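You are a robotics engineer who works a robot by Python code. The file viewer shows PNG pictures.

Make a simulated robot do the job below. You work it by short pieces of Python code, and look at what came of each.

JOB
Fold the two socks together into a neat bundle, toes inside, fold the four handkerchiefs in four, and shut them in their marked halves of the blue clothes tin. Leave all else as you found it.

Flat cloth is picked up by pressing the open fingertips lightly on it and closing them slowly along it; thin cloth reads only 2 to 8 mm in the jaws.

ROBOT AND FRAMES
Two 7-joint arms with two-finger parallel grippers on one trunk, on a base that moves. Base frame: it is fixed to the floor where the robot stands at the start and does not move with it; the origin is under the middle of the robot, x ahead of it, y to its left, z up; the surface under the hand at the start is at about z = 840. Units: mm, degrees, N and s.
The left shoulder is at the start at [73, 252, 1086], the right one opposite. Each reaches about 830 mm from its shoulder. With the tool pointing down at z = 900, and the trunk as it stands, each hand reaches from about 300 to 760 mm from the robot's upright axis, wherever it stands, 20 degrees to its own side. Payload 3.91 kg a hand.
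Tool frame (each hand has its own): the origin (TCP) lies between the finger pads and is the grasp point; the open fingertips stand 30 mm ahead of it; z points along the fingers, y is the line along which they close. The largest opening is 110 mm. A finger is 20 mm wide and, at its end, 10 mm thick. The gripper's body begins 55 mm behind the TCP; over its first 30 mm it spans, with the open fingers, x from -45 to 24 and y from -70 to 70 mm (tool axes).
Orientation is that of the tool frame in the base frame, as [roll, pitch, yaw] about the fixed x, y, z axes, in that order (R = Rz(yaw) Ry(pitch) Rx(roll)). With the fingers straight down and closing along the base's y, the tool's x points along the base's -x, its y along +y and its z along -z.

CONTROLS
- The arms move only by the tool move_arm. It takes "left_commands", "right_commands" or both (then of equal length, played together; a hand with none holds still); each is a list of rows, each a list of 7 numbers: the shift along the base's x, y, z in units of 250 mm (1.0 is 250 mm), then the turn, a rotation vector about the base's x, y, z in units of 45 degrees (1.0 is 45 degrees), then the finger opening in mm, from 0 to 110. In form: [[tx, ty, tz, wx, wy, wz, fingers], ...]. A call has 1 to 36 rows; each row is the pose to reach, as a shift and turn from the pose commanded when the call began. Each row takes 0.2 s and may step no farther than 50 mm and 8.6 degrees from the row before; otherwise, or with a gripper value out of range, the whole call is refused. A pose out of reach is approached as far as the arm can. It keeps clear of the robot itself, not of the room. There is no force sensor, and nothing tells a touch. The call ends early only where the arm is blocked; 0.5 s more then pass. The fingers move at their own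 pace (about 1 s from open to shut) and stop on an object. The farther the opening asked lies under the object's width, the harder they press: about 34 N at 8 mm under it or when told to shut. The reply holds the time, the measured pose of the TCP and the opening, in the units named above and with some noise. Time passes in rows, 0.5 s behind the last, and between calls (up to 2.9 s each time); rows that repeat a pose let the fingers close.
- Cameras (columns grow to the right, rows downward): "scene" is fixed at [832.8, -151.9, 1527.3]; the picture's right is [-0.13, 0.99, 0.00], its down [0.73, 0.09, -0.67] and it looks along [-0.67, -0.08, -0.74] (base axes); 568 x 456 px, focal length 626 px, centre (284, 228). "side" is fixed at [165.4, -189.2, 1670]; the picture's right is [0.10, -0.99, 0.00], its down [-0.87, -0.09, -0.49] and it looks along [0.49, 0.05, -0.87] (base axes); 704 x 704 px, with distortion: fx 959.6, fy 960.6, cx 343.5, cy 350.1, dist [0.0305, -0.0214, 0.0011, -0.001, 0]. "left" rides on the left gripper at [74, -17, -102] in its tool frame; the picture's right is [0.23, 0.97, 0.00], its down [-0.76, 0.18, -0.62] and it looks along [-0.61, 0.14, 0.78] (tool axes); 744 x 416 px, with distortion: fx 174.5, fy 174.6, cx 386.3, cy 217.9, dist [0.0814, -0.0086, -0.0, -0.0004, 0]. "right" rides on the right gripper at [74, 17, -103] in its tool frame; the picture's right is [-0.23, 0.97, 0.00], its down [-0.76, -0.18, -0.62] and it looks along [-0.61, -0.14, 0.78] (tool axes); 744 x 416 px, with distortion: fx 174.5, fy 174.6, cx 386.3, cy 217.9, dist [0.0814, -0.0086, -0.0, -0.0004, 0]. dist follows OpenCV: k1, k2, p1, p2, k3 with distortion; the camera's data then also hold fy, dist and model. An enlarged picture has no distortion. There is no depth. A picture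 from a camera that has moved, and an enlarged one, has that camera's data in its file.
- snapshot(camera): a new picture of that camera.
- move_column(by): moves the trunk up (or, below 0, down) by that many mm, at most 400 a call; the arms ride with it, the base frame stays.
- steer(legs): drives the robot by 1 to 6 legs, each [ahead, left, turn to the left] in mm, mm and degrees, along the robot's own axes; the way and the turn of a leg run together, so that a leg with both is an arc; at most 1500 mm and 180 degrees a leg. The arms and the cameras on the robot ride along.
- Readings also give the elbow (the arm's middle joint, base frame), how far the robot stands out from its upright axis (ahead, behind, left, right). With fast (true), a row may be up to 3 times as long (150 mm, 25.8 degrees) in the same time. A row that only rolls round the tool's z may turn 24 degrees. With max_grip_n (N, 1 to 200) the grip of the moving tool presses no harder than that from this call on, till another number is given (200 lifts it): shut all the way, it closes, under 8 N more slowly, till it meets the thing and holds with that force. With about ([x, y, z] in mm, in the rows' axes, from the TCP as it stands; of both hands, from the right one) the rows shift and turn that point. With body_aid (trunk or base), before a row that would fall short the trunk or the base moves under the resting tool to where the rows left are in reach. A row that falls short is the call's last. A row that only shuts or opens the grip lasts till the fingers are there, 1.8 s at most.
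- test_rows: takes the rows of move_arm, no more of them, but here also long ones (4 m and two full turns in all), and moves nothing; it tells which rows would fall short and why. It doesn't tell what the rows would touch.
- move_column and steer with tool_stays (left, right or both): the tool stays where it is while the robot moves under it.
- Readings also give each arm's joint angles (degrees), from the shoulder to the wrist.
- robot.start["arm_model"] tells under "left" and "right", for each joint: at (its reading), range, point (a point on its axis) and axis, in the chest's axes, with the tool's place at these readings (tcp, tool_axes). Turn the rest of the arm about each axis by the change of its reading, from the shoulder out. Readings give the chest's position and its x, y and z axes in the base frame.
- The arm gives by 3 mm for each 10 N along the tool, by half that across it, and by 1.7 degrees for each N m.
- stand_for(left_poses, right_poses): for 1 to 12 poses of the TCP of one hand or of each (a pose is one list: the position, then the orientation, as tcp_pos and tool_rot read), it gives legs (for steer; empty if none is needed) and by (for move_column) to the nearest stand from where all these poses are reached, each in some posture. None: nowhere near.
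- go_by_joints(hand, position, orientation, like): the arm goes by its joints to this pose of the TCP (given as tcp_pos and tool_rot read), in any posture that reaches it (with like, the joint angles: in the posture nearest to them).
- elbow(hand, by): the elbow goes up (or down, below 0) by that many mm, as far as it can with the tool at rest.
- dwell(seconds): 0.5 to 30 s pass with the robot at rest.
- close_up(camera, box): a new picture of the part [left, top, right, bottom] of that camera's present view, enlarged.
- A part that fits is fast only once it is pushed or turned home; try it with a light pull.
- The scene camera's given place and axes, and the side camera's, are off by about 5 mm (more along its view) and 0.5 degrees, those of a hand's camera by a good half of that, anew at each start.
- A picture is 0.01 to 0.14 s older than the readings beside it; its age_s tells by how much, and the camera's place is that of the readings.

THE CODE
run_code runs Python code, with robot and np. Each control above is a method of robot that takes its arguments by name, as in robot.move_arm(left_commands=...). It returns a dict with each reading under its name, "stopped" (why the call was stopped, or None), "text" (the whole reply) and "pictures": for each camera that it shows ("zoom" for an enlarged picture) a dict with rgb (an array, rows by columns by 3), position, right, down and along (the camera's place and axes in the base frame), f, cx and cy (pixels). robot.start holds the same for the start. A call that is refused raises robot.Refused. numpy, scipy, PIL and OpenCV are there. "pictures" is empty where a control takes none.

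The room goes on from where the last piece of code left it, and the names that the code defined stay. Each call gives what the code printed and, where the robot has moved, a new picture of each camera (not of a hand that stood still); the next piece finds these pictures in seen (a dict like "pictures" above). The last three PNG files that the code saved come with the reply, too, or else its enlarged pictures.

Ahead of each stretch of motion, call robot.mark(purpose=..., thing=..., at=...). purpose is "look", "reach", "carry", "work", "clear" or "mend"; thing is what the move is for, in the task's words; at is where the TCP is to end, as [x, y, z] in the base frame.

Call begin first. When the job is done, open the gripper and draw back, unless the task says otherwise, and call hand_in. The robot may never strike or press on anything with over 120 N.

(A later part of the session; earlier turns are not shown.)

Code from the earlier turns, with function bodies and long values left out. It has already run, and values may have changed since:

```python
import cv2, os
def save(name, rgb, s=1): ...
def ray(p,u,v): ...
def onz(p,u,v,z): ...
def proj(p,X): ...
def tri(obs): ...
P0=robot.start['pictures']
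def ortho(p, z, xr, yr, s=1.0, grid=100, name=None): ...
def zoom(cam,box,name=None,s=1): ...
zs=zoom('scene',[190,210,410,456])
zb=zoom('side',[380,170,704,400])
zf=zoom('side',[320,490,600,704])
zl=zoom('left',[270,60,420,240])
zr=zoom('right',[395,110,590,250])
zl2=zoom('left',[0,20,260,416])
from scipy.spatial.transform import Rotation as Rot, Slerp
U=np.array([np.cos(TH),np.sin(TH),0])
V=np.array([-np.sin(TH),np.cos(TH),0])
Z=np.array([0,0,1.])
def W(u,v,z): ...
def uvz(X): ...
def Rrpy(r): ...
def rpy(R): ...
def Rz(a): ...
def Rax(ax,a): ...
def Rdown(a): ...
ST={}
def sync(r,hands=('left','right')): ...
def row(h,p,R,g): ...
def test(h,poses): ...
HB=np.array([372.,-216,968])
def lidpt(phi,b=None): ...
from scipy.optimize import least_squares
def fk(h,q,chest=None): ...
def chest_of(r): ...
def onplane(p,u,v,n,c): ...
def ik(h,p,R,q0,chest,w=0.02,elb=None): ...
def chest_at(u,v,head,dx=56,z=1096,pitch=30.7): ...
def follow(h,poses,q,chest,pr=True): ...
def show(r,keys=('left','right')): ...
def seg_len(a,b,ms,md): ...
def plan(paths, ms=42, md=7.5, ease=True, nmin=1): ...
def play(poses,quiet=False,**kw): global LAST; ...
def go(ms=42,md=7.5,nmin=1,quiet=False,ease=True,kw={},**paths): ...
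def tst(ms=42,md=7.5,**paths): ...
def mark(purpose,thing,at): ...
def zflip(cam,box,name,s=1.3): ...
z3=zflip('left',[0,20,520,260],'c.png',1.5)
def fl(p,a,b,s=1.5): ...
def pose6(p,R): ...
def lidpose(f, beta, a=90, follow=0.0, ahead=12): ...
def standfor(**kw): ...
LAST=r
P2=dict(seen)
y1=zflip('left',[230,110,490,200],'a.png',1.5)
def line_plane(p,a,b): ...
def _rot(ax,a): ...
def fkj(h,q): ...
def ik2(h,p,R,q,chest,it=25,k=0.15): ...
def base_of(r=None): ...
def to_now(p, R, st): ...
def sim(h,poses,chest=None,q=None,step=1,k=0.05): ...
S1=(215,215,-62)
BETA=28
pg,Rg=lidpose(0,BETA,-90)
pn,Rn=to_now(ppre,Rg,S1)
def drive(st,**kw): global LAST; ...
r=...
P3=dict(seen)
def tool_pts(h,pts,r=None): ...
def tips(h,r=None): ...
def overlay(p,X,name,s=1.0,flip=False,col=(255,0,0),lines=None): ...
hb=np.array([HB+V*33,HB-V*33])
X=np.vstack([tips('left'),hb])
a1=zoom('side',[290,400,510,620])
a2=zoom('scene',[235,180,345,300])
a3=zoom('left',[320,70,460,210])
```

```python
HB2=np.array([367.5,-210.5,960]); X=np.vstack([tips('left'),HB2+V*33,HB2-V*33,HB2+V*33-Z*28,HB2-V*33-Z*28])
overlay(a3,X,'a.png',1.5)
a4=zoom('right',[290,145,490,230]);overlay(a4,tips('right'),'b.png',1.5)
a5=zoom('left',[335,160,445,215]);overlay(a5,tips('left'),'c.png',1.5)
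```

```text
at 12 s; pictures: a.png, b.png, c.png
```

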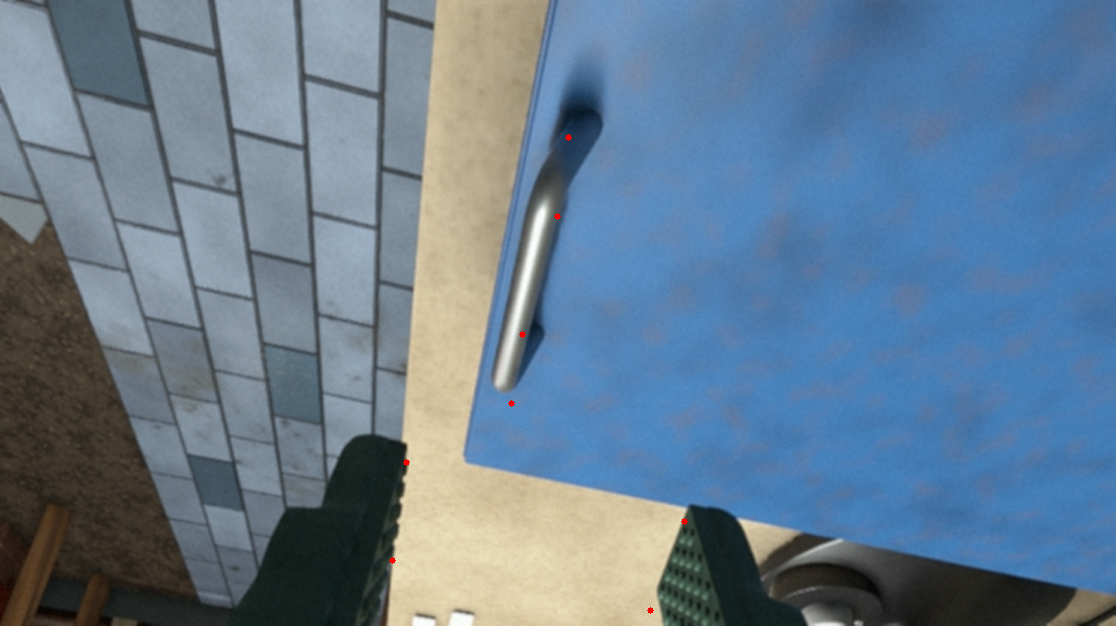

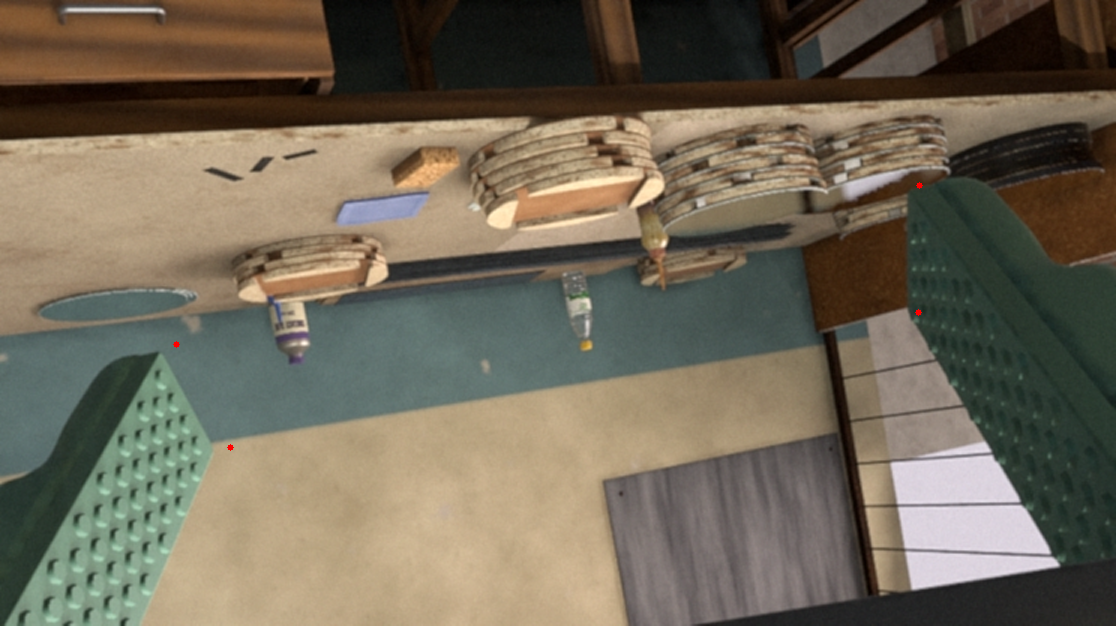

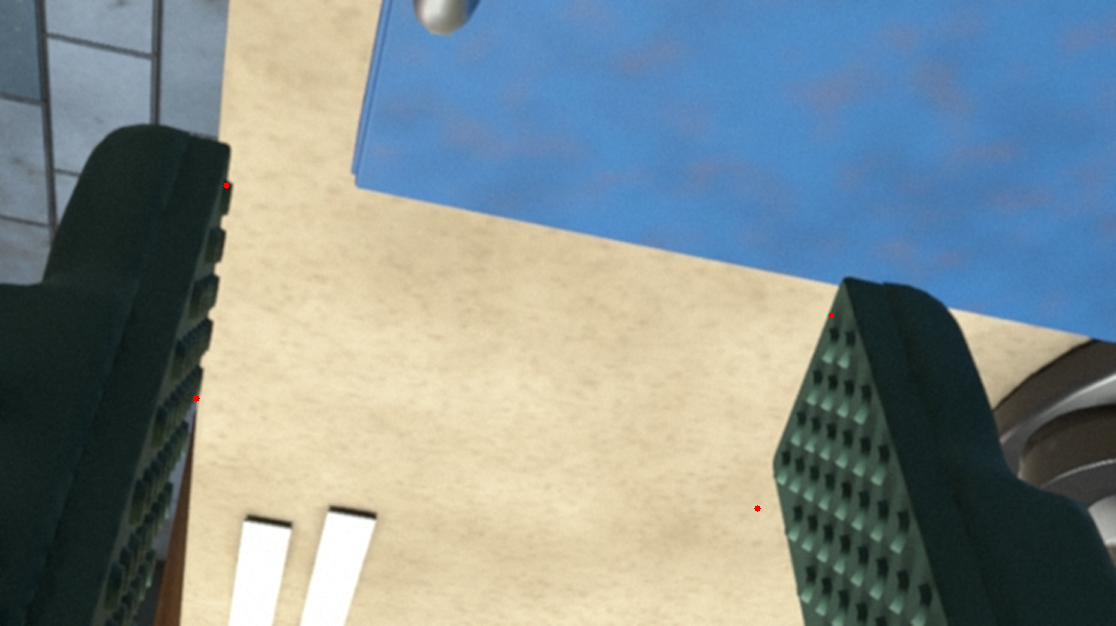

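```python
CAL={c:np.zeros(6) for c in ('left','right','side','scene')}   # translation (cam axes), rotation (cam axes, deg)
def fixc(p,cam,cal=None,dbase=None):
    c=CAL[cam] if cal is None else cal
    A=np.array([p['right'],p['down'],p['along']]).T
    A=Rot.from_matrix(A).as_matrix()
    A2=A@Rot.from_rotvec(np.radians(c[3:])).as_matrix()
    q=dict(p); q['position']=np.array(p['position'])+A@c[:3]+(0 if dbase is None else dbase); q['right'],q['down'],q['along']=A2.T
    return q
def rd(h,pos,rot,g): return {h+'_tcp_pos':pos,h+'_tool_rot':rot,h+'_grip_width':g}
def ftip(h,r,sx,sy): return tool_pts(h,[[10*sx,sy*(r[h+'_grip_width']/2+0.7),30]],r)[0]
R3=LAST
def pose_from_cam(h,p,g):
    # tool pose as implied by the told camera pose
    ref=P3[h]; A=Rot.from_matrix(np.array([p['right'],p['down'],p['along']]).T); A0=Rot.from_matrix(np.array([ref['right'],ref['down'],ref['along']]).T)
    D=A*A0.inv()
    return rd(h,np.array(p['position'])+D.apply(np.array(R3[h+'_tcp_pos'])-ref['position']),rpy(D*Rrpy(R3[h+'_tool_rot'])),g)
r2=pose_from_cam('left',y1,110)
TIP=[('left',a5,ftip('left',R3,1,-1),(229/1.5,146/1.5)),('left',a5,ftip('left',R3,1,1),(846/1.5,278/1.5)),('left',a5,ftip('left',R3,-1,1),(774/1.5,465/1.5)),
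('left',y1,ftip('left',r2,1,1),fl(y1,168,157)),('left',y1,ftip('left',r2,-1,1),fl(y1,207,83)),('left',y1,ftip('left',r2,1,-1),fl(y1,750,281)),('left',y1,ftip('left',r2,-1,-1),fl(y1,749,190)),
('right',a4,ftip('right',R3,1,-1),(160/1.5,352/1.5)),('right',a4,ftip('right',R3,-1,-1),(212/1.5,443/1.5)),('right',a4,ftip('right',R3,1,1),(908/1.5,190/1.5)),('right',a4,ftip('right',R3,-1,1),(907/1.5,310/1.5))]
FIXTIP=[('side',a1,ftip('left',R3,-1,1),(381/1.2,278/1.2),'L3'),('side',a1,ftip('left',R3,1,1),(292/1.2,260/1.2),'L3'),('side',a1,ftip('left',R3,-1,-1),(264/1.2,538/1.2),'L3')]
OBS=[('FR','scene',zs,(155/1.5,68/1.5),None),('FR','side',zf,(547,541),None),('FR','right',zr,(303/1.3,145/1.3),'R0'),('FR','left',a5,(356/1.5,187/1.5),'L3'),
('FL','scene',zs,(615/1.5,240/1.5),None),('FL','left',zl,(510/1.3,120/1.3),'L0'),('FL','right',zr,(795/1.3,186/1.3),'R0'),('FL','side',P3['side'],(273,535.5),None),
('BR','side',zb,(592,415),None),('BR','left',P3['left'],(517,204),'L3'),('BR','left',zl2,(245/1.3,245/1.3),'L0'),
('TC','scene',zs,(686/1.5,328/1.5),None),('TC','left',zl,(607/1.3,75/1.3),'L0'),('TC','right',zr,(760/1.3,62/1.3),'R0'),('TC','side',P3['side'],(226,586),None),
('SEAM','left',zl2,(458/1.3,20/1.3),'L0'),('SEAM','right',zr,(567/1.3,41/1.3),'R0'),('SEAM','side',P3['side'],(335,639),None),('SEAM','left',P3['left'],(365,32),'L3'),
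('HLF','scene',a2,(502/1.5,583/1.5),None),('HLF','left',a3,(585/1.5,124/1.5),'L3'),('HLF','left',zl,(338/1.3,48/1.3),'L0'),
('HRF','scene',a2,(202/1.5,467/1.5),None),('HRF','right',zr,(468/1.3,191/1.3),'R0'),('HRF','left',a3,(530/1.5,335/1.5),'L3'),
('CAB','side',P3['side'],(317,384),None),('CAB','side',P2['side'],(317,384),None),('CAB','left',zl,(478/1.3,364/1.3),'L0')]
def bundle(OBS,TIP,FIXTIP,init,verbose=True,priors={}):
    names=sorted({o[0] for o in OBS}); grp=sorted({o[4] for o in OBS if o[4]}|{o[4] for o in FIXTIP}); cams=list(CAL)
    def unpack(x):
        cal={c:x[6*i:6*i+6] for i,c in enumerate(cams)}; k=24
        g={n:x[k+3*i:k+3*i+3] for i,n in enumerate(grp)}; k+=3*len(grp)
        return cal,g,{n:x[k+3*i:k+3*i+3] for i,n in enumerate(names)}
    def f(x):
        cal,g,pts=unpack(x); e=[]
        for n,c,p,uv,gn in OBS: e.append((proj(fixc(p,c,cal[c],g[gn] if gn else None),pts[n])[0]-uv)/p['f']/(0.002 if c in('side','scene') else 0.005))
        for c,p,X,uv in TIP: e.append((proj(fixc(p,c,cal[c]),X)[0]-uv)/p['f']/0.003)
        for c,p,X,uv,gn in FIXTIP: e.append((proj(fixc(p,c,cal[c]),X+g[gn])[0]-uv)/p['f']/0.002)
        for c in cams: e.append(cal[c]/(np.array([4,4,7,.4,.4,.4]) if c in('side','scene') else np.array([2.5,2.5,3.5,.3,.3,.3])))
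        for n in grp: e.append(g[n]/2.5)
        for n,(z,s) in priors.items(): e.append([(pts[n][2]-z)/s])
        return np.concatenate(e)
    x0=np.r_[np.zeros(24+3*len(grp)),np.concatenate([init.get(n,[500,-200,900]) for n in names])]
    s=least_squares(f,x0,loss='soft_l1'); cal,g,pts=unpack(s.x)
    if verbose:
        print(cal);print(g)
        for n in names: print(n,uvz(pts[n]))
        print(s.fun[:2*(len(OBS)+len(TIP)+len(FIXTIP))].reshape(-1,2).T)
    return cal,g,pts
cal,g,LM=bundle(OBS,TIP,FIXTIP,{}); CAL.update(cal)
```

```text
{'left': array([-1.6,  2.6, -2. , -0.4,  0.2,  0.5]), 'right': array([ 1.7, -0.2, -0.7,  0.1,  0.2, -0.1]), 'side': array([-0.5, -0.4,  1.4, -0.5,  0.1,  0. ]), 'scene': array([ 0.6,  2. ,  1. , -0.3,  0.1, -0.1])}
{'L0': array([-1.1, -0.2,  1. ]), 'L3': array([ 5.2, -3.7,  0.8]), 'R0': array([-2.6,  2.6, -1.1])}
BR [ 732.6 -198.2  932.4]
CAB [580.5  62.6 858.2]
FL [411.5  21.7 933.7]
FR [ 412.7 -198.7  933.8]
HLF [425.6 -52.9 933.1]
HRF [ 425.5 -122.4  935.1]
SEAM [377.6 -48.7 839.7]
TC [378.4  55.  842.1]
[[-0.3  0.2  0.8  0.3 -0.4 -0.  -0.3 -0.7 -0.2  5.1 -0.7  0.1  0.2  0.2  0.5  0.5  0.   0.5  0.   0.3 -0.1 -0.1  0.5 -0.2  0.4  0.   0.   0.  -0.1 -0.6 -0.9
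   0.7 -0.6  0.3  0.3 -0.3  0.8 -0.3  0.   0.1 -0.3 -0.1]
 [ 0.3  0.6 -0.   0.2 -0.4  0.2 -0.4 -0.4  0.4 -0.1 -0.9  0.   0.3  0.1  0.5 -0.1  0.  -0.2  0.1  0.3  0.1 -0.  -0.1 -0.3  0.2  0.1  0.1  0.3 -0.1 -0.8  0.5
  -1.5  1.2 -0.5  2.9 -1.7  2.1 -0.7  1.3 -0.2 -0.2 -0.5]]
at 12 s; pictures: none, as the robot has not moved
```

```python
bar=uvz(onplane(fixc(a2,'scene'),372/1.5,408/1.5,U,425.5)); print('bar true',bar, uvz(onplane(fixc(a1,'side'),445/1.2,668/1.2,U,425.5)))
off=g['L3']; print(uvz(off))
barT=np.array([425.5,-87.7,bar[2]])-uvz(off); print('told',barT)
fa3=fixc(a3,'left')
print('left cam bar',[uvz(onz(fa3,a/1.5,b/1.5,barT[2])) for a,b in [(541,215),(527,280),(510,360)]])
HB=W(*barT); HINGE=np.array([731.-6,barT[1],930.])
arc=[lidpose(f,BETA,-90,f*0.1) for f in range(0,106,5)]
test('left',arc)
print(ST['left'],LAST['time_s'])
```

```text
bar true [425.5 -83.1 974.7] [425.5 -87.1 935. ]
[ 6.1 -1.9  0.8]
told [419.4 -85.8 973.9]
left cam bar [array([411.4, -45.7, 973.9]), array([411.6, -63.7, 973.9]), array([411.9, -91. , 973.9])]
every row is in reach
[array([ 388.1, -161.2, 1078.6]), Rotation.from_matrix(array([[ 0.3,  0.9, -0.1],
                            [ 0.8, -0.3, -0.4],
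                            [-0.5,  0. , -0.9]])), np.float64(50.0)] 11.7
at 12 s; pictures: scene, side
```

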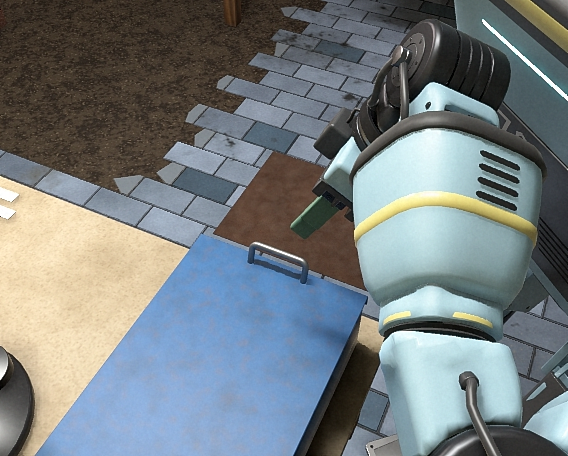

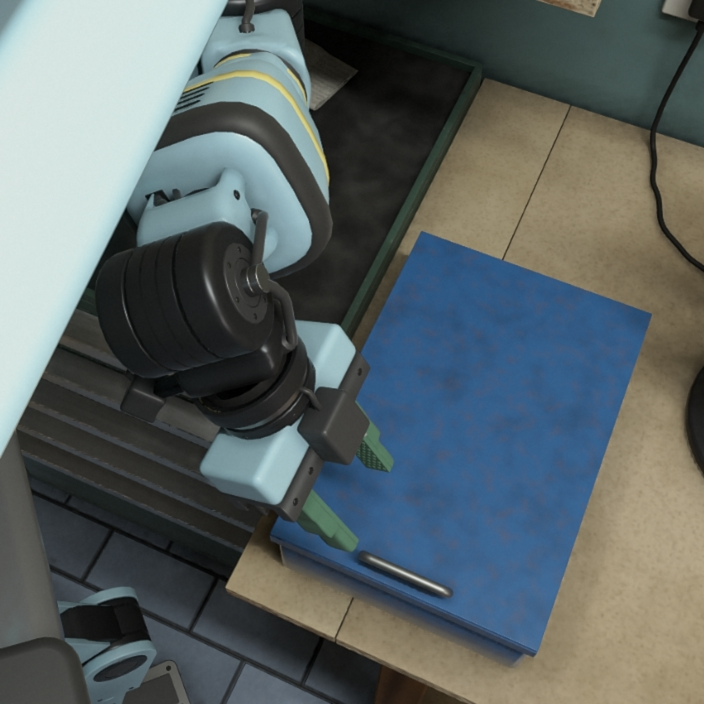

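```python
HB=W(411.5,-85,964.5); HINGE=np.array([726.,-85,930.])
pg,Rg=lidpose(0,BETA,-90,0,ahead=15)
mark('reach','lid handle of the blue tin',pg)
ps=plan(dict(left=[(pg-Rg.as_matrix()[:,2]*50,Rg,44),(pg,Rg,36)]),ms=28)
ps['left']+=[(pg,Rg,0)]
r=play(ps,max_grip_n=15)
zoom('left',[320,110,470,250],'a.png',1.3);
```

```text
t 15.4 stopped None base [277.5, 128.4, -62.5] chest [284.1, 114.8, 1209.7] travel [-459.0, 55.0] out [430.0, 280.0, 350.0, 640.0]
left uvz [412.2 -78.2 977.3] cmd [411.5 -78.  977.7] rot [180.0, 28.0, 71.9] g 7.8 elb [ 673.  169. 1098.] q [ 90.  11. -86. 123.  50. -88.  63.]
at 15 s; pictures: scene, left, side, a.png
```

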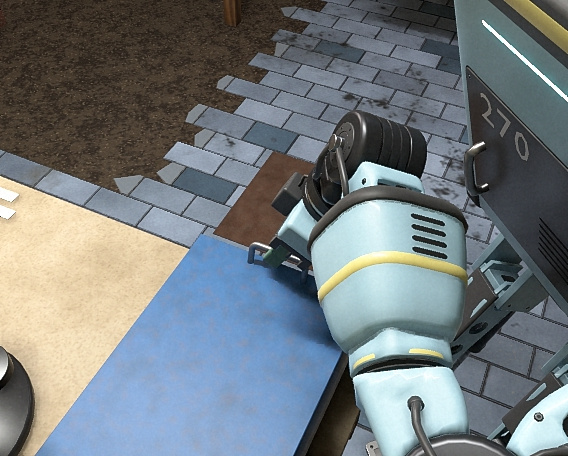

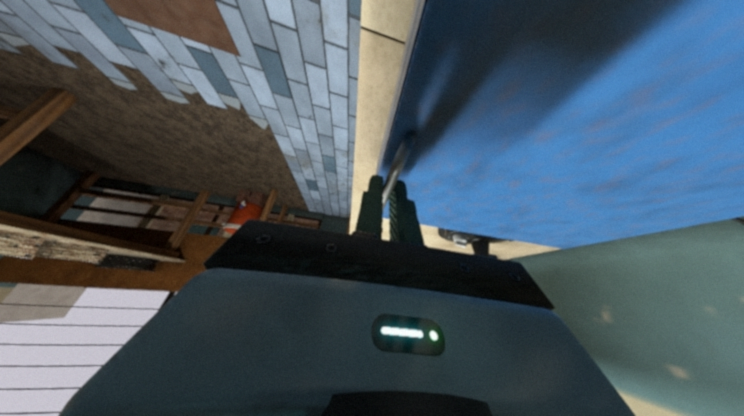

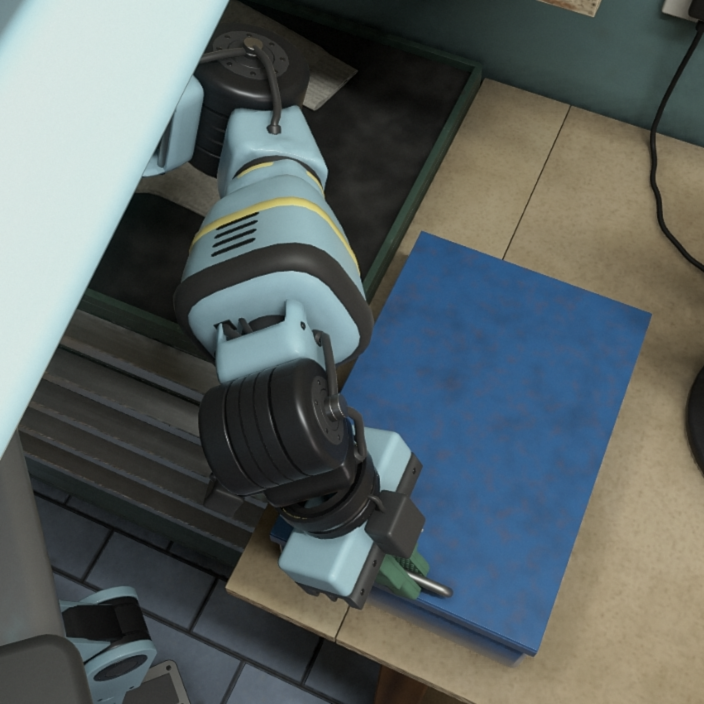

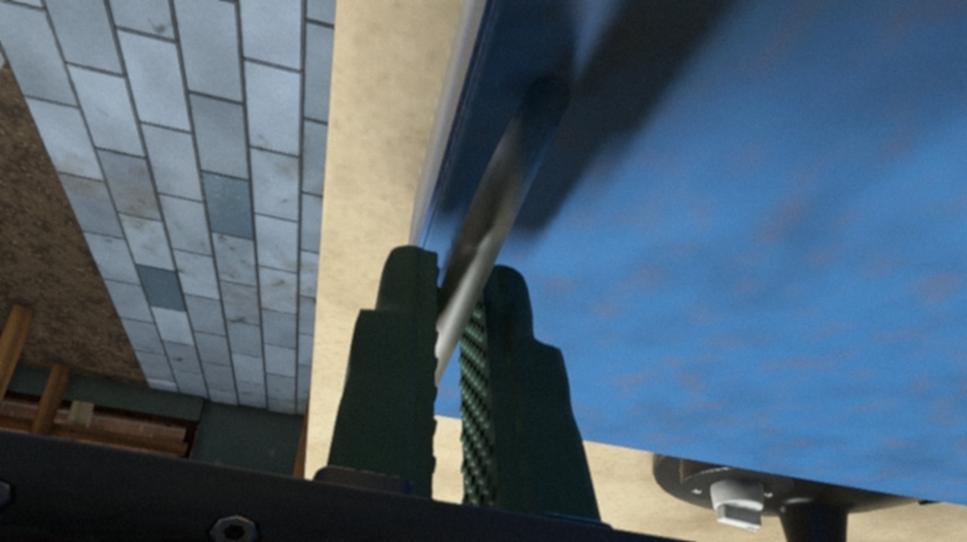

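```python
def lidpath(f0,f1,step=4.0,g=0,fol=0.1):
    n=int(np.ceil(abs(f1-f0)/step))+1; st=np.ones(n); st[0]=.5; st[-1]=.5
    return [lidpose(f,BETA,-90,f*fol,ahead=15)+(g,) for f in f0+(f1-f0)*np.cumsum(st)/st.sum()]
mark('work','open the lid of the blue tin',lidpose(98,BETA,-90,10,15)[0])
r=play(dict(left=lidpath(0,25)))
```

```text
t 17.4 stopped None base [277.5, 128.4, -62.5] chest [284.0, 114.7, 1209.1] travel [-459.0, 55.0] out [430.0, 280.0, 380.0, 640.0]
left uvz [ 455.4  -77.8 1108.8] cmd [ 456.1  -78.  1107.4] rot [-177.2, 28.3, 72.9] g 7.8 elb [ 700.  179. 1168.] q [101.  15. -69. 122.  70. -93.  56.]
at 17 s; pictures: scene, left, side
```

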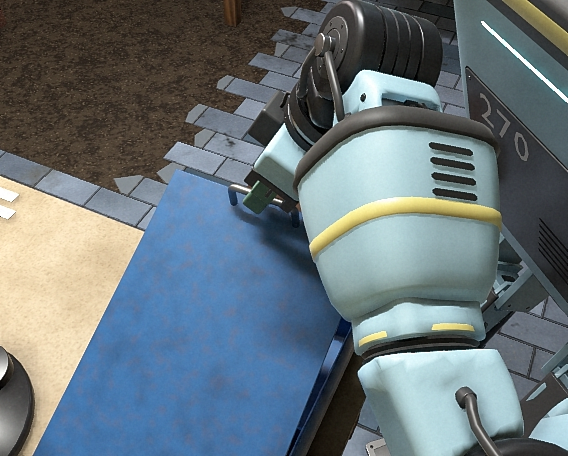

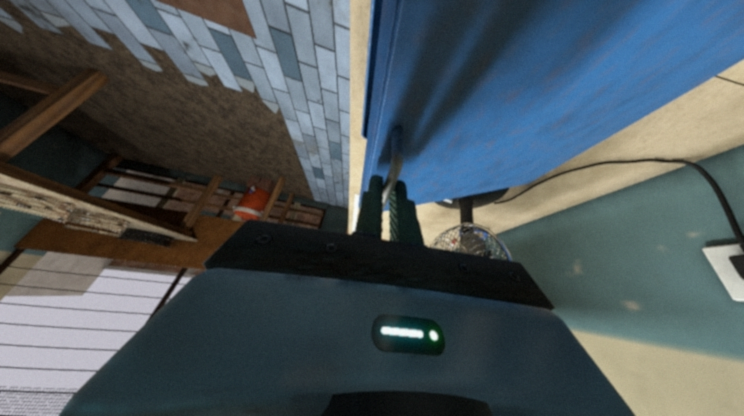

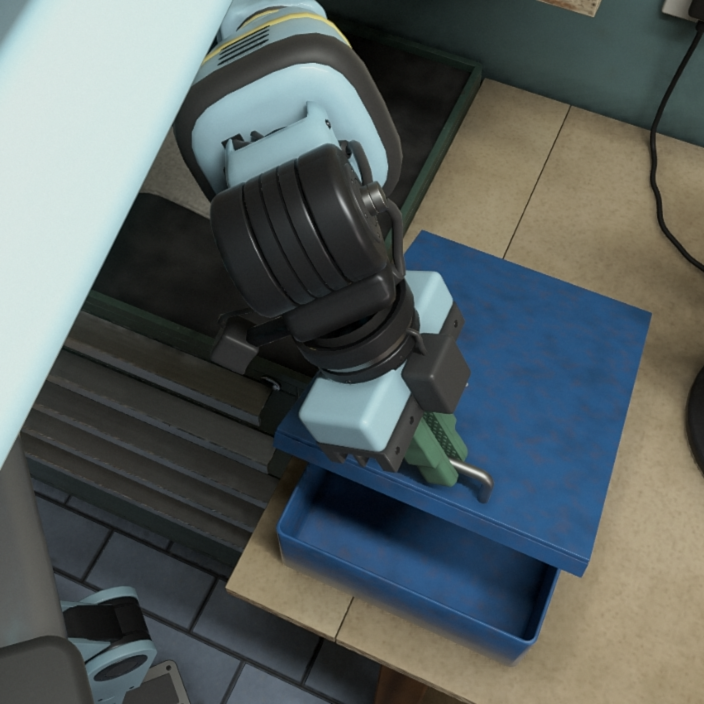

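```python
r=play(dict(left=lidpath(25,94)))
```

```text
t 21.6 stopped None base [277.5, 128.4, -62.5] chest [283.6, 114.7, 1210.0] travel [-459.0, 55.0] out [650.0, 280.0, 470.0, 640.0]
left uvz [ 785.1  -78.7 1260.9] cmd [ 784.5  -78.  1254.4] rot [-169.4, 28.5, 76.4] g 7.8 elb [ 736.  250. 1242.] q [ 113.   28.  -52.   66.   89. -100.   -4.]
at 22 s; pictures: scene, left, side
```

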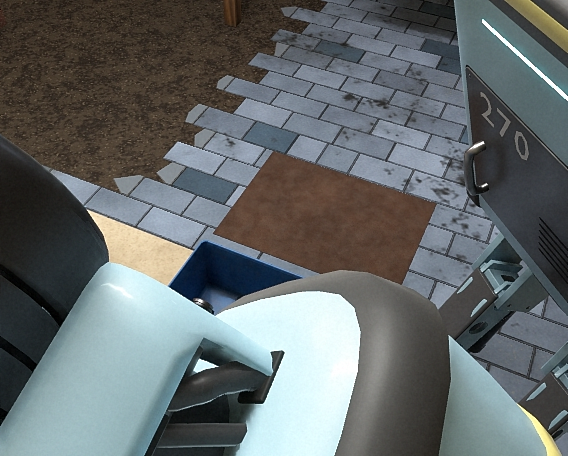

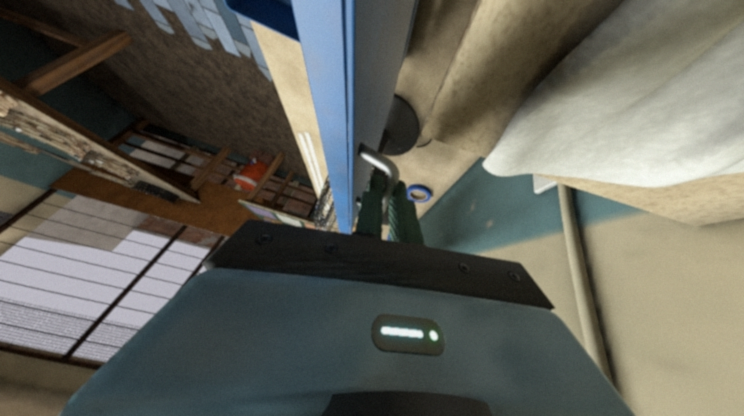

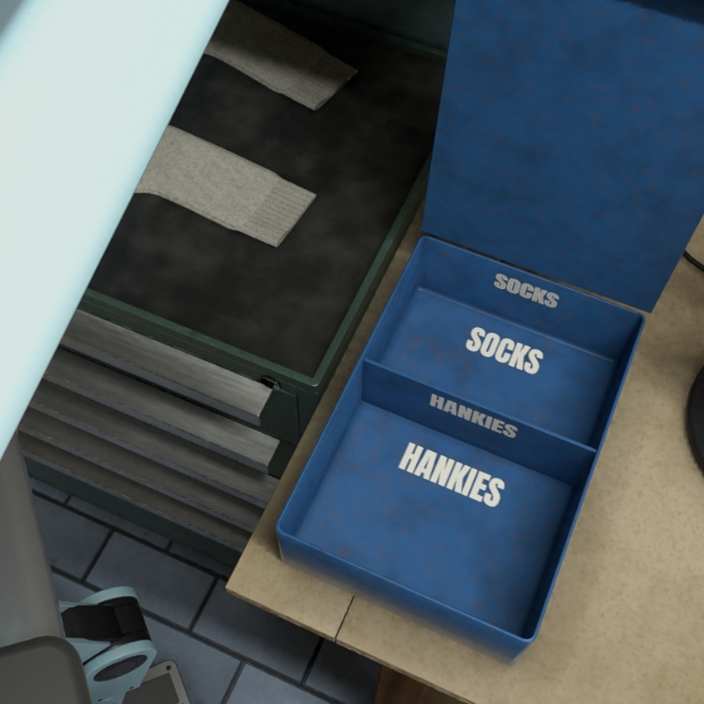

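```python
P4=dict(seen)
ps=[]
for f,dz,g_,dt in [(95.5,4,0,0),(97.5,6,0,0),(98.5,6,0,0),(98.5,6,14,3),(98.5,6,20,6),(98.5,6,20,6)]:
    p,R=lidpose(f,BETA,-90,f*.1,15); ps.append((p+Z*dz+U*dt,R,g_))
r=play(dict(left=ps))
zoom('left',[320,110,470,250],'a.png',1.3);
```

```text
t 22.9 stopped None base [277.5, 128.4, -62.5] chest [284.3, 114.9, 1209.9] travel [-459.0, 55.0] out [680.0, 280.0, 460.0, 640.0]
left uvz [ 816.1  -78.1 1255.3] cmd [ 814.9  -78.  1255. ] rot [-168.9, 27.5, 76.9] g 19.7 elb [ 731.  241. 1250.] q [ 114.   26.  -52.   57.   88. -101.  -10.]
at 23 s; pictures: scene, left, side, a.png
```

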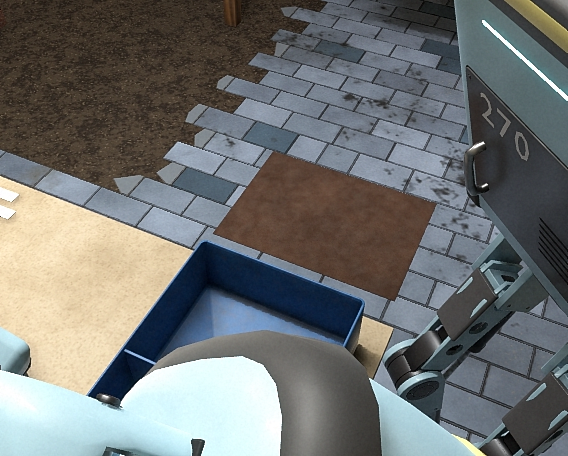

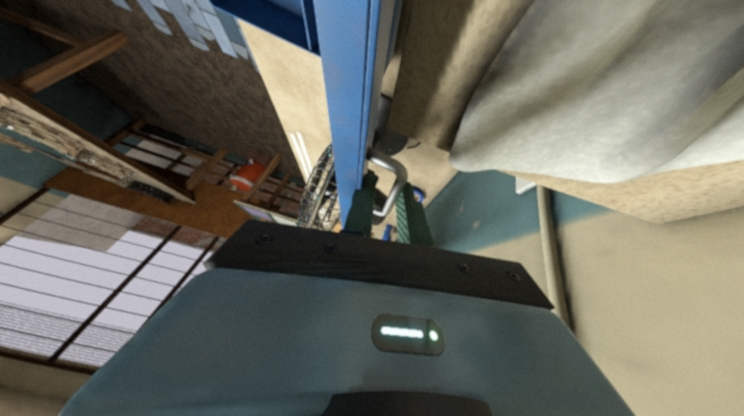

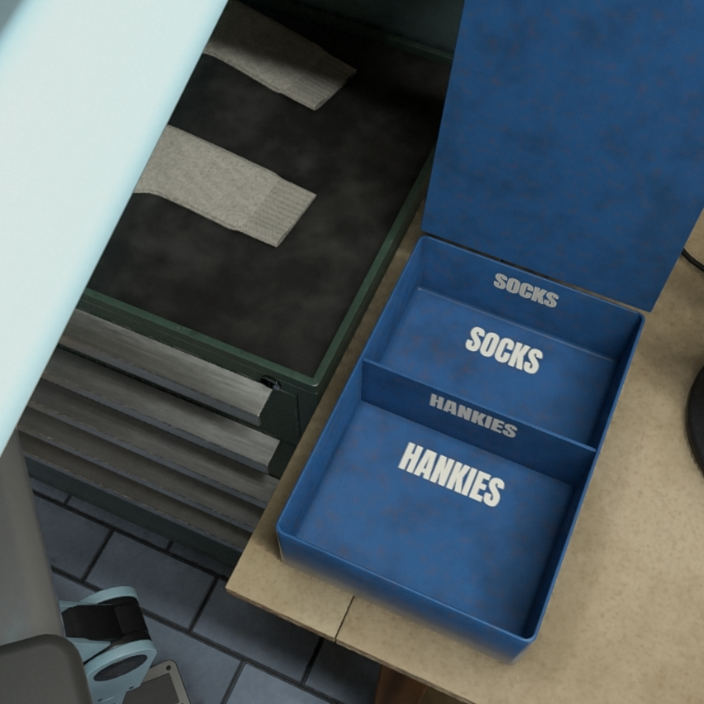

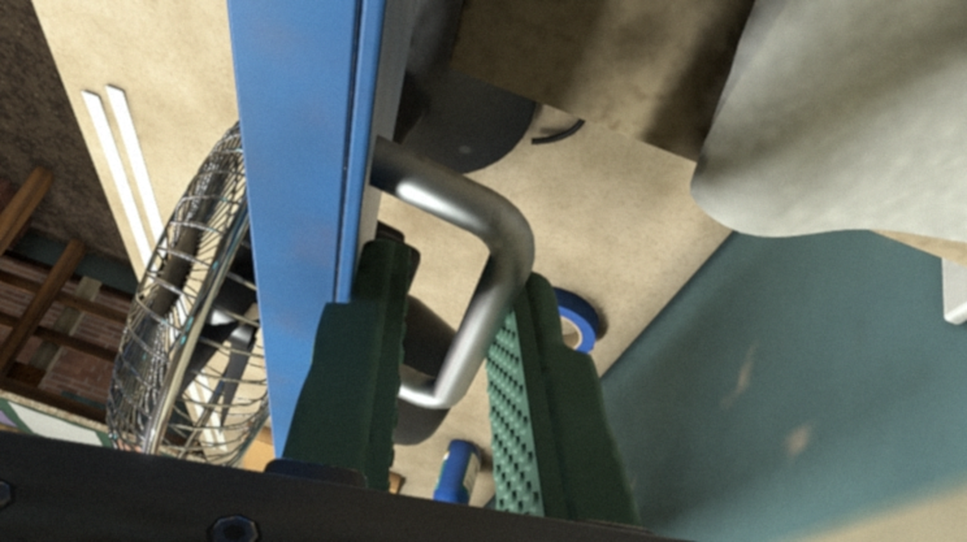

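```python
def lidopen(f,g_=20,dz=6,dt=6):
    p,R=lidpose(f,BETA,-90,f*.1,15); return (p+Z*dz+U*dt,R,g_)
r=play(dict(left=[lidopen(99.7),lidopen(101)]))
zz=zoom('left',[320,110,470,250],'a.png',1.3);
fz=fixc(zz,'left'); print('rag end',uvz(onz(fz,692/1.3,185/1.3,1197)),'shelf corner',uvz(onz(fz,452/1.3,72/1.3,1187)))
```

```text
t 23.8 stopped None base [277.5, 128.4, -62.5] chest [284.4, 114.9, 1209.9] travel [-459.0, 55.0] out [680.0, 280.0, 450.0, 640.0]
left uvz [ 828.9  -77.9 1251.3] cmd [ 828.2  -78.  1251.2] rot [-168.4, 27.7, 77.2] g 19.6 elb [ 730.  239. 1251.] q [ 114.   26.  -52.   53.   87. -101.  -13.]
rag end [ 864.   -64.9 1197. ] shelf corner [ 809.4  -68.7 1187. ]
at 24 s; pictures: scene, left, side, a.png
```

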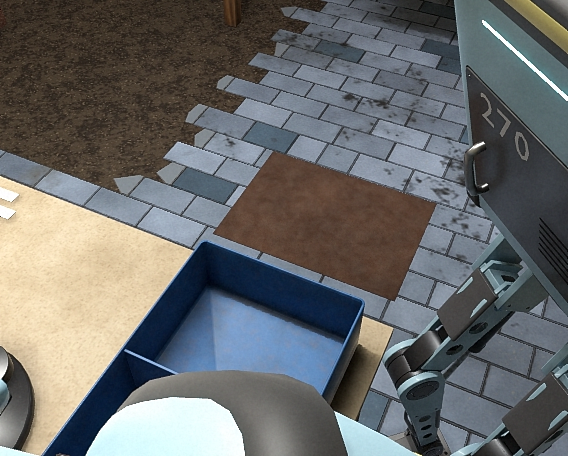

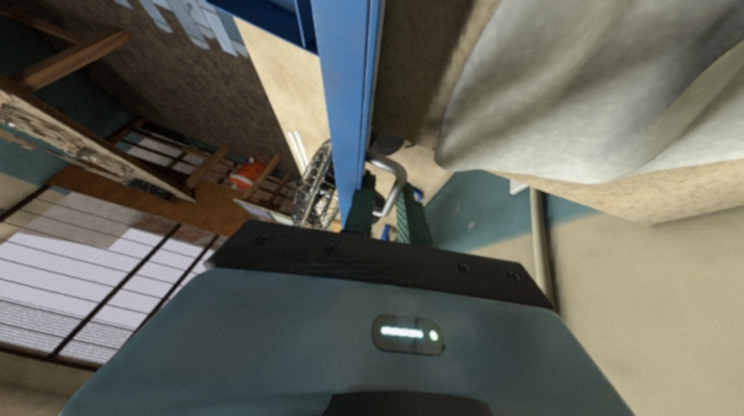

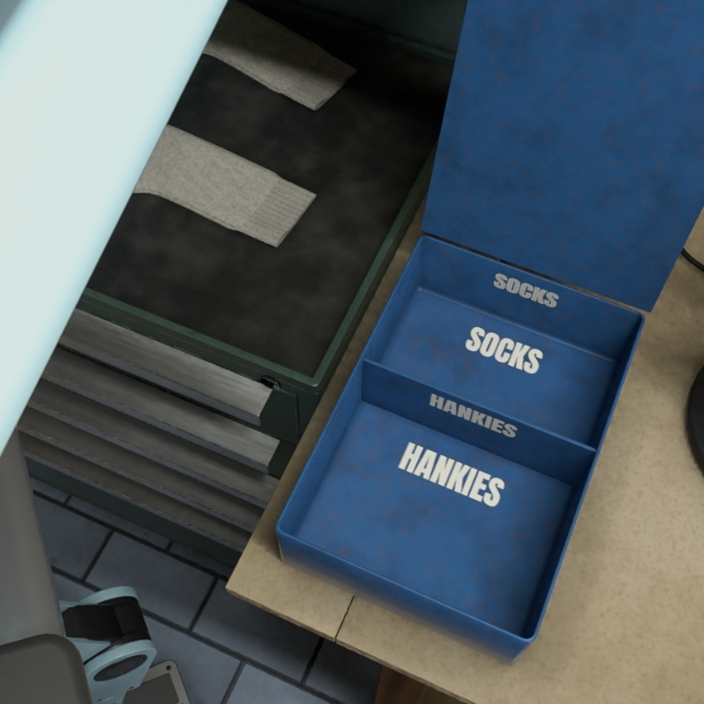

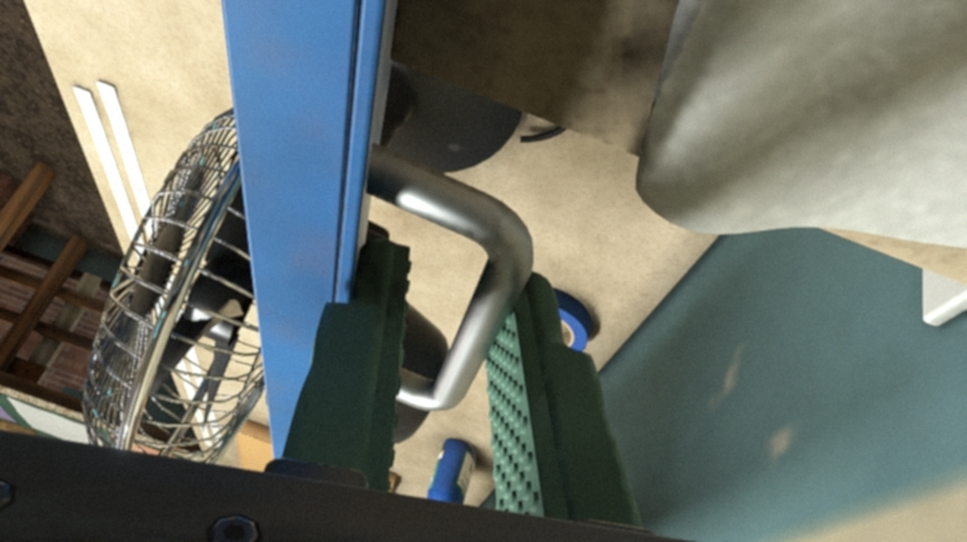

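```python
r=play(dict(left=[lidopen(102.3),lidopen(103.5)]))
zz=zoom('left',[320,110,470,250],'a.png',1.3);
```

```text
t 24.8 stopped None base [277.5, 128.4, -62.5] chest [283.6, 115.4, 1210.1] travel [-459.0, 55.0] out [690.0, 280.0, 450.0, 640.0]
left uvz [ 840.9  -78.2 1247.9] cmd [ 841.3  -78.  1246.8] rot [-168.4, 27.7, 76.9] g 20.2 elb [ 727.  234. 1255.] q [ 115.   25.  -52.   49.   87. -101.  -17.]
at 25 s; pictures: scene, left, side, a.png
```

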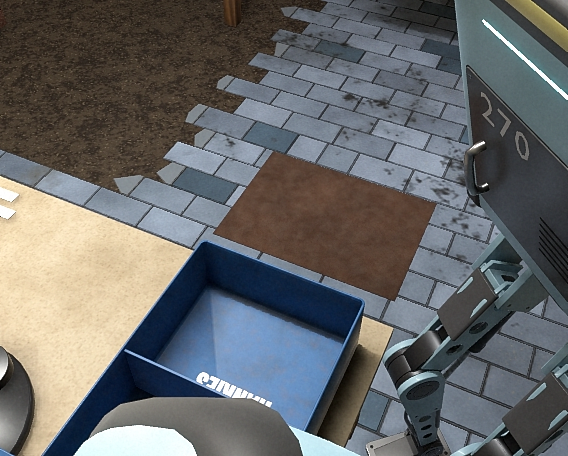

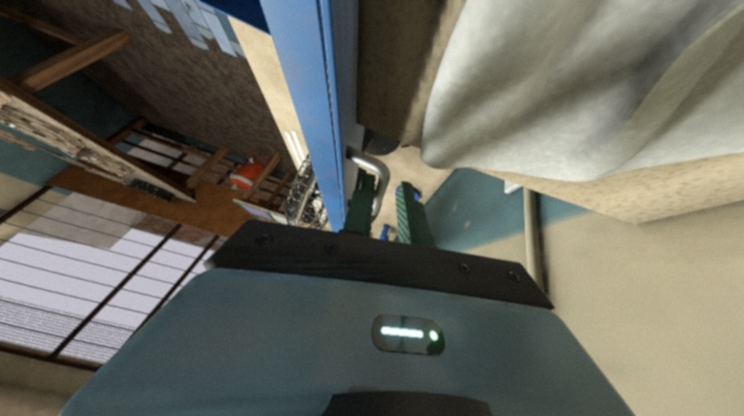

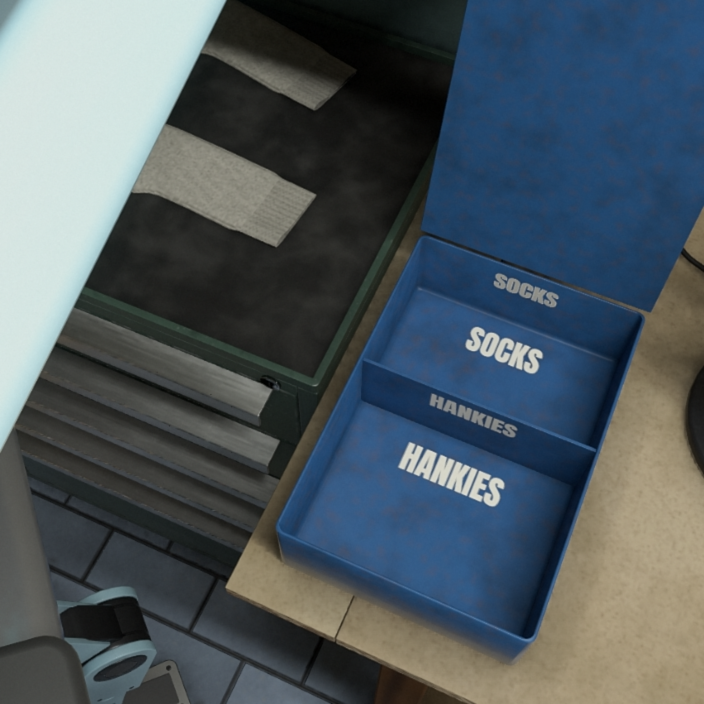

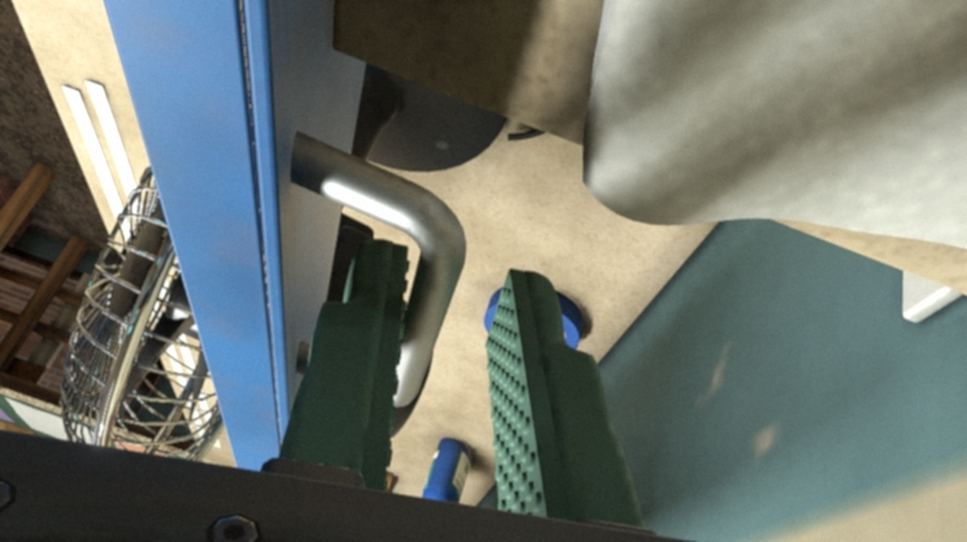

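```python
LIDOPEN=lidopen(102.4)
sdF=fixc(P2['side'],'side')
o=ortho(sdF,850,(560,1150),(-300,380),1.5,50)
def orthoR(p,z,ur,vr,s=1.5,grid=50,name=None,pts=None):
    # top-down in room axes: up = +u, left = +v
    us=np.arange(ur[1],ur[0],-1/s); vs=np.arange(vr[1],vr[0],-1/s)
    Vv,Uu=np.meshgrid(vs,us)
    Pn=Uu.reshape(-1,1)*U+Vv.reshape(-1,1)*V+z*Z
    uv=proj(p,Pn); rel=Pn-np.array(p['position']); zz=rel@np.array(p['along'])
    rr=np.hypot(rel@np.array(p['right']),rel@np.array(p['down']))/np.maximum(zz,1e-6)
    uv[(zz<=0)|(rr>2.5)]=-100
    im=cv2.remap(np.ascontiguousarray(p['rgb']),uv[:,0].reshape(Uu.shape).astype(np.float32),uv[:,1].reshape(Uu.shape).astype(np.float32),cv2.INTER_CUBIC)
    if grid:
        ov=im.copy(); gu=np.arange(np.ceil(ur[0]/grid)*grid,ur[1],grid); gv=np.arange(np.ceil(vr[0]/grid)*grid,vr[1],grid)
        for x in gu: r=int(round((ur[1]-x)*s)); cv2.line(ov,(0,r),(im.shape[1],r),(255,255,0),1)
        for y in gv: c=int(round((vr[1]-y)*s)); cv2.line(ov,(c,0),(c,im.shape[0]),(255,255,0),1)
        im=cv2.addWeighted(ov,0.25,im,0.75,0)
        for x in gu: cv2.putText(im,str(int(x)),(2,int(round((ur[1]-x)*s))-2),0,0.42,(255,255,0),1)
        for y in gv: cv2.putText(im,str(int(y)),(int(round((vr[1]-y)*s))+2,12),0,0.42,(255,255,0),1)
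    for q in (pts if pts is not None else []): cv2.circle(im,(int(round((vr[1]-q[1])*s)),int(round((ur[1]-q[0])*s))),3,(255,0,0),-1)
    if name: save(name,im)
    return im
orthoR(sdF,850,(550,1080),(0,700),1.5,50,'a.png')
orthoR(fixc(zr if False else P0['right'],'right',dbase=g['R0']),850,(550,1080),(0,700),1.5,50,'b.png')
orthoR(fixc(z3,'left'),850,(550,1080),(0,700),1.5,50,'c.png');
print('near cuff corner',uvz(tri([(sdF,277,247),(fixc(zl,'left',dbase=g['L0']),528/1.3,519/1.3)])[0]))
s4=fixc(P4['side'],'side')
print('rim',[uvz(onz(s4,a,b,925)) for a,b in [(276,526),(533,645),(646,316),(422,235),(364,360),(597,450)]])
print('floor',[uvz(onz(s4,a,b,843)) for a,b in [(420,288),(617,358),(362,401),(573,486)]])
```

```text
near cuff corner [704.6 165.1 861.1]
rim [array([421.7,  23.4, 925. ]), array([ 417.9, -194.4,  925. ]), array([ 734.4, -194.5,  925. ]), array([734.7,  22.9, 925. ]), array([589.1,  19.3, 925. ]), array([ 590.7, -192.4,  925. ])]
floor [array([729.7,  16.7, 843. ]), array([ 733.4, -189. ,  843. ]), array([588.6,  19.5, 843. ]), array([ 588.9, -190. ,  843. ])]
at 25 s; pictures: a.png, b.png, c.png
```

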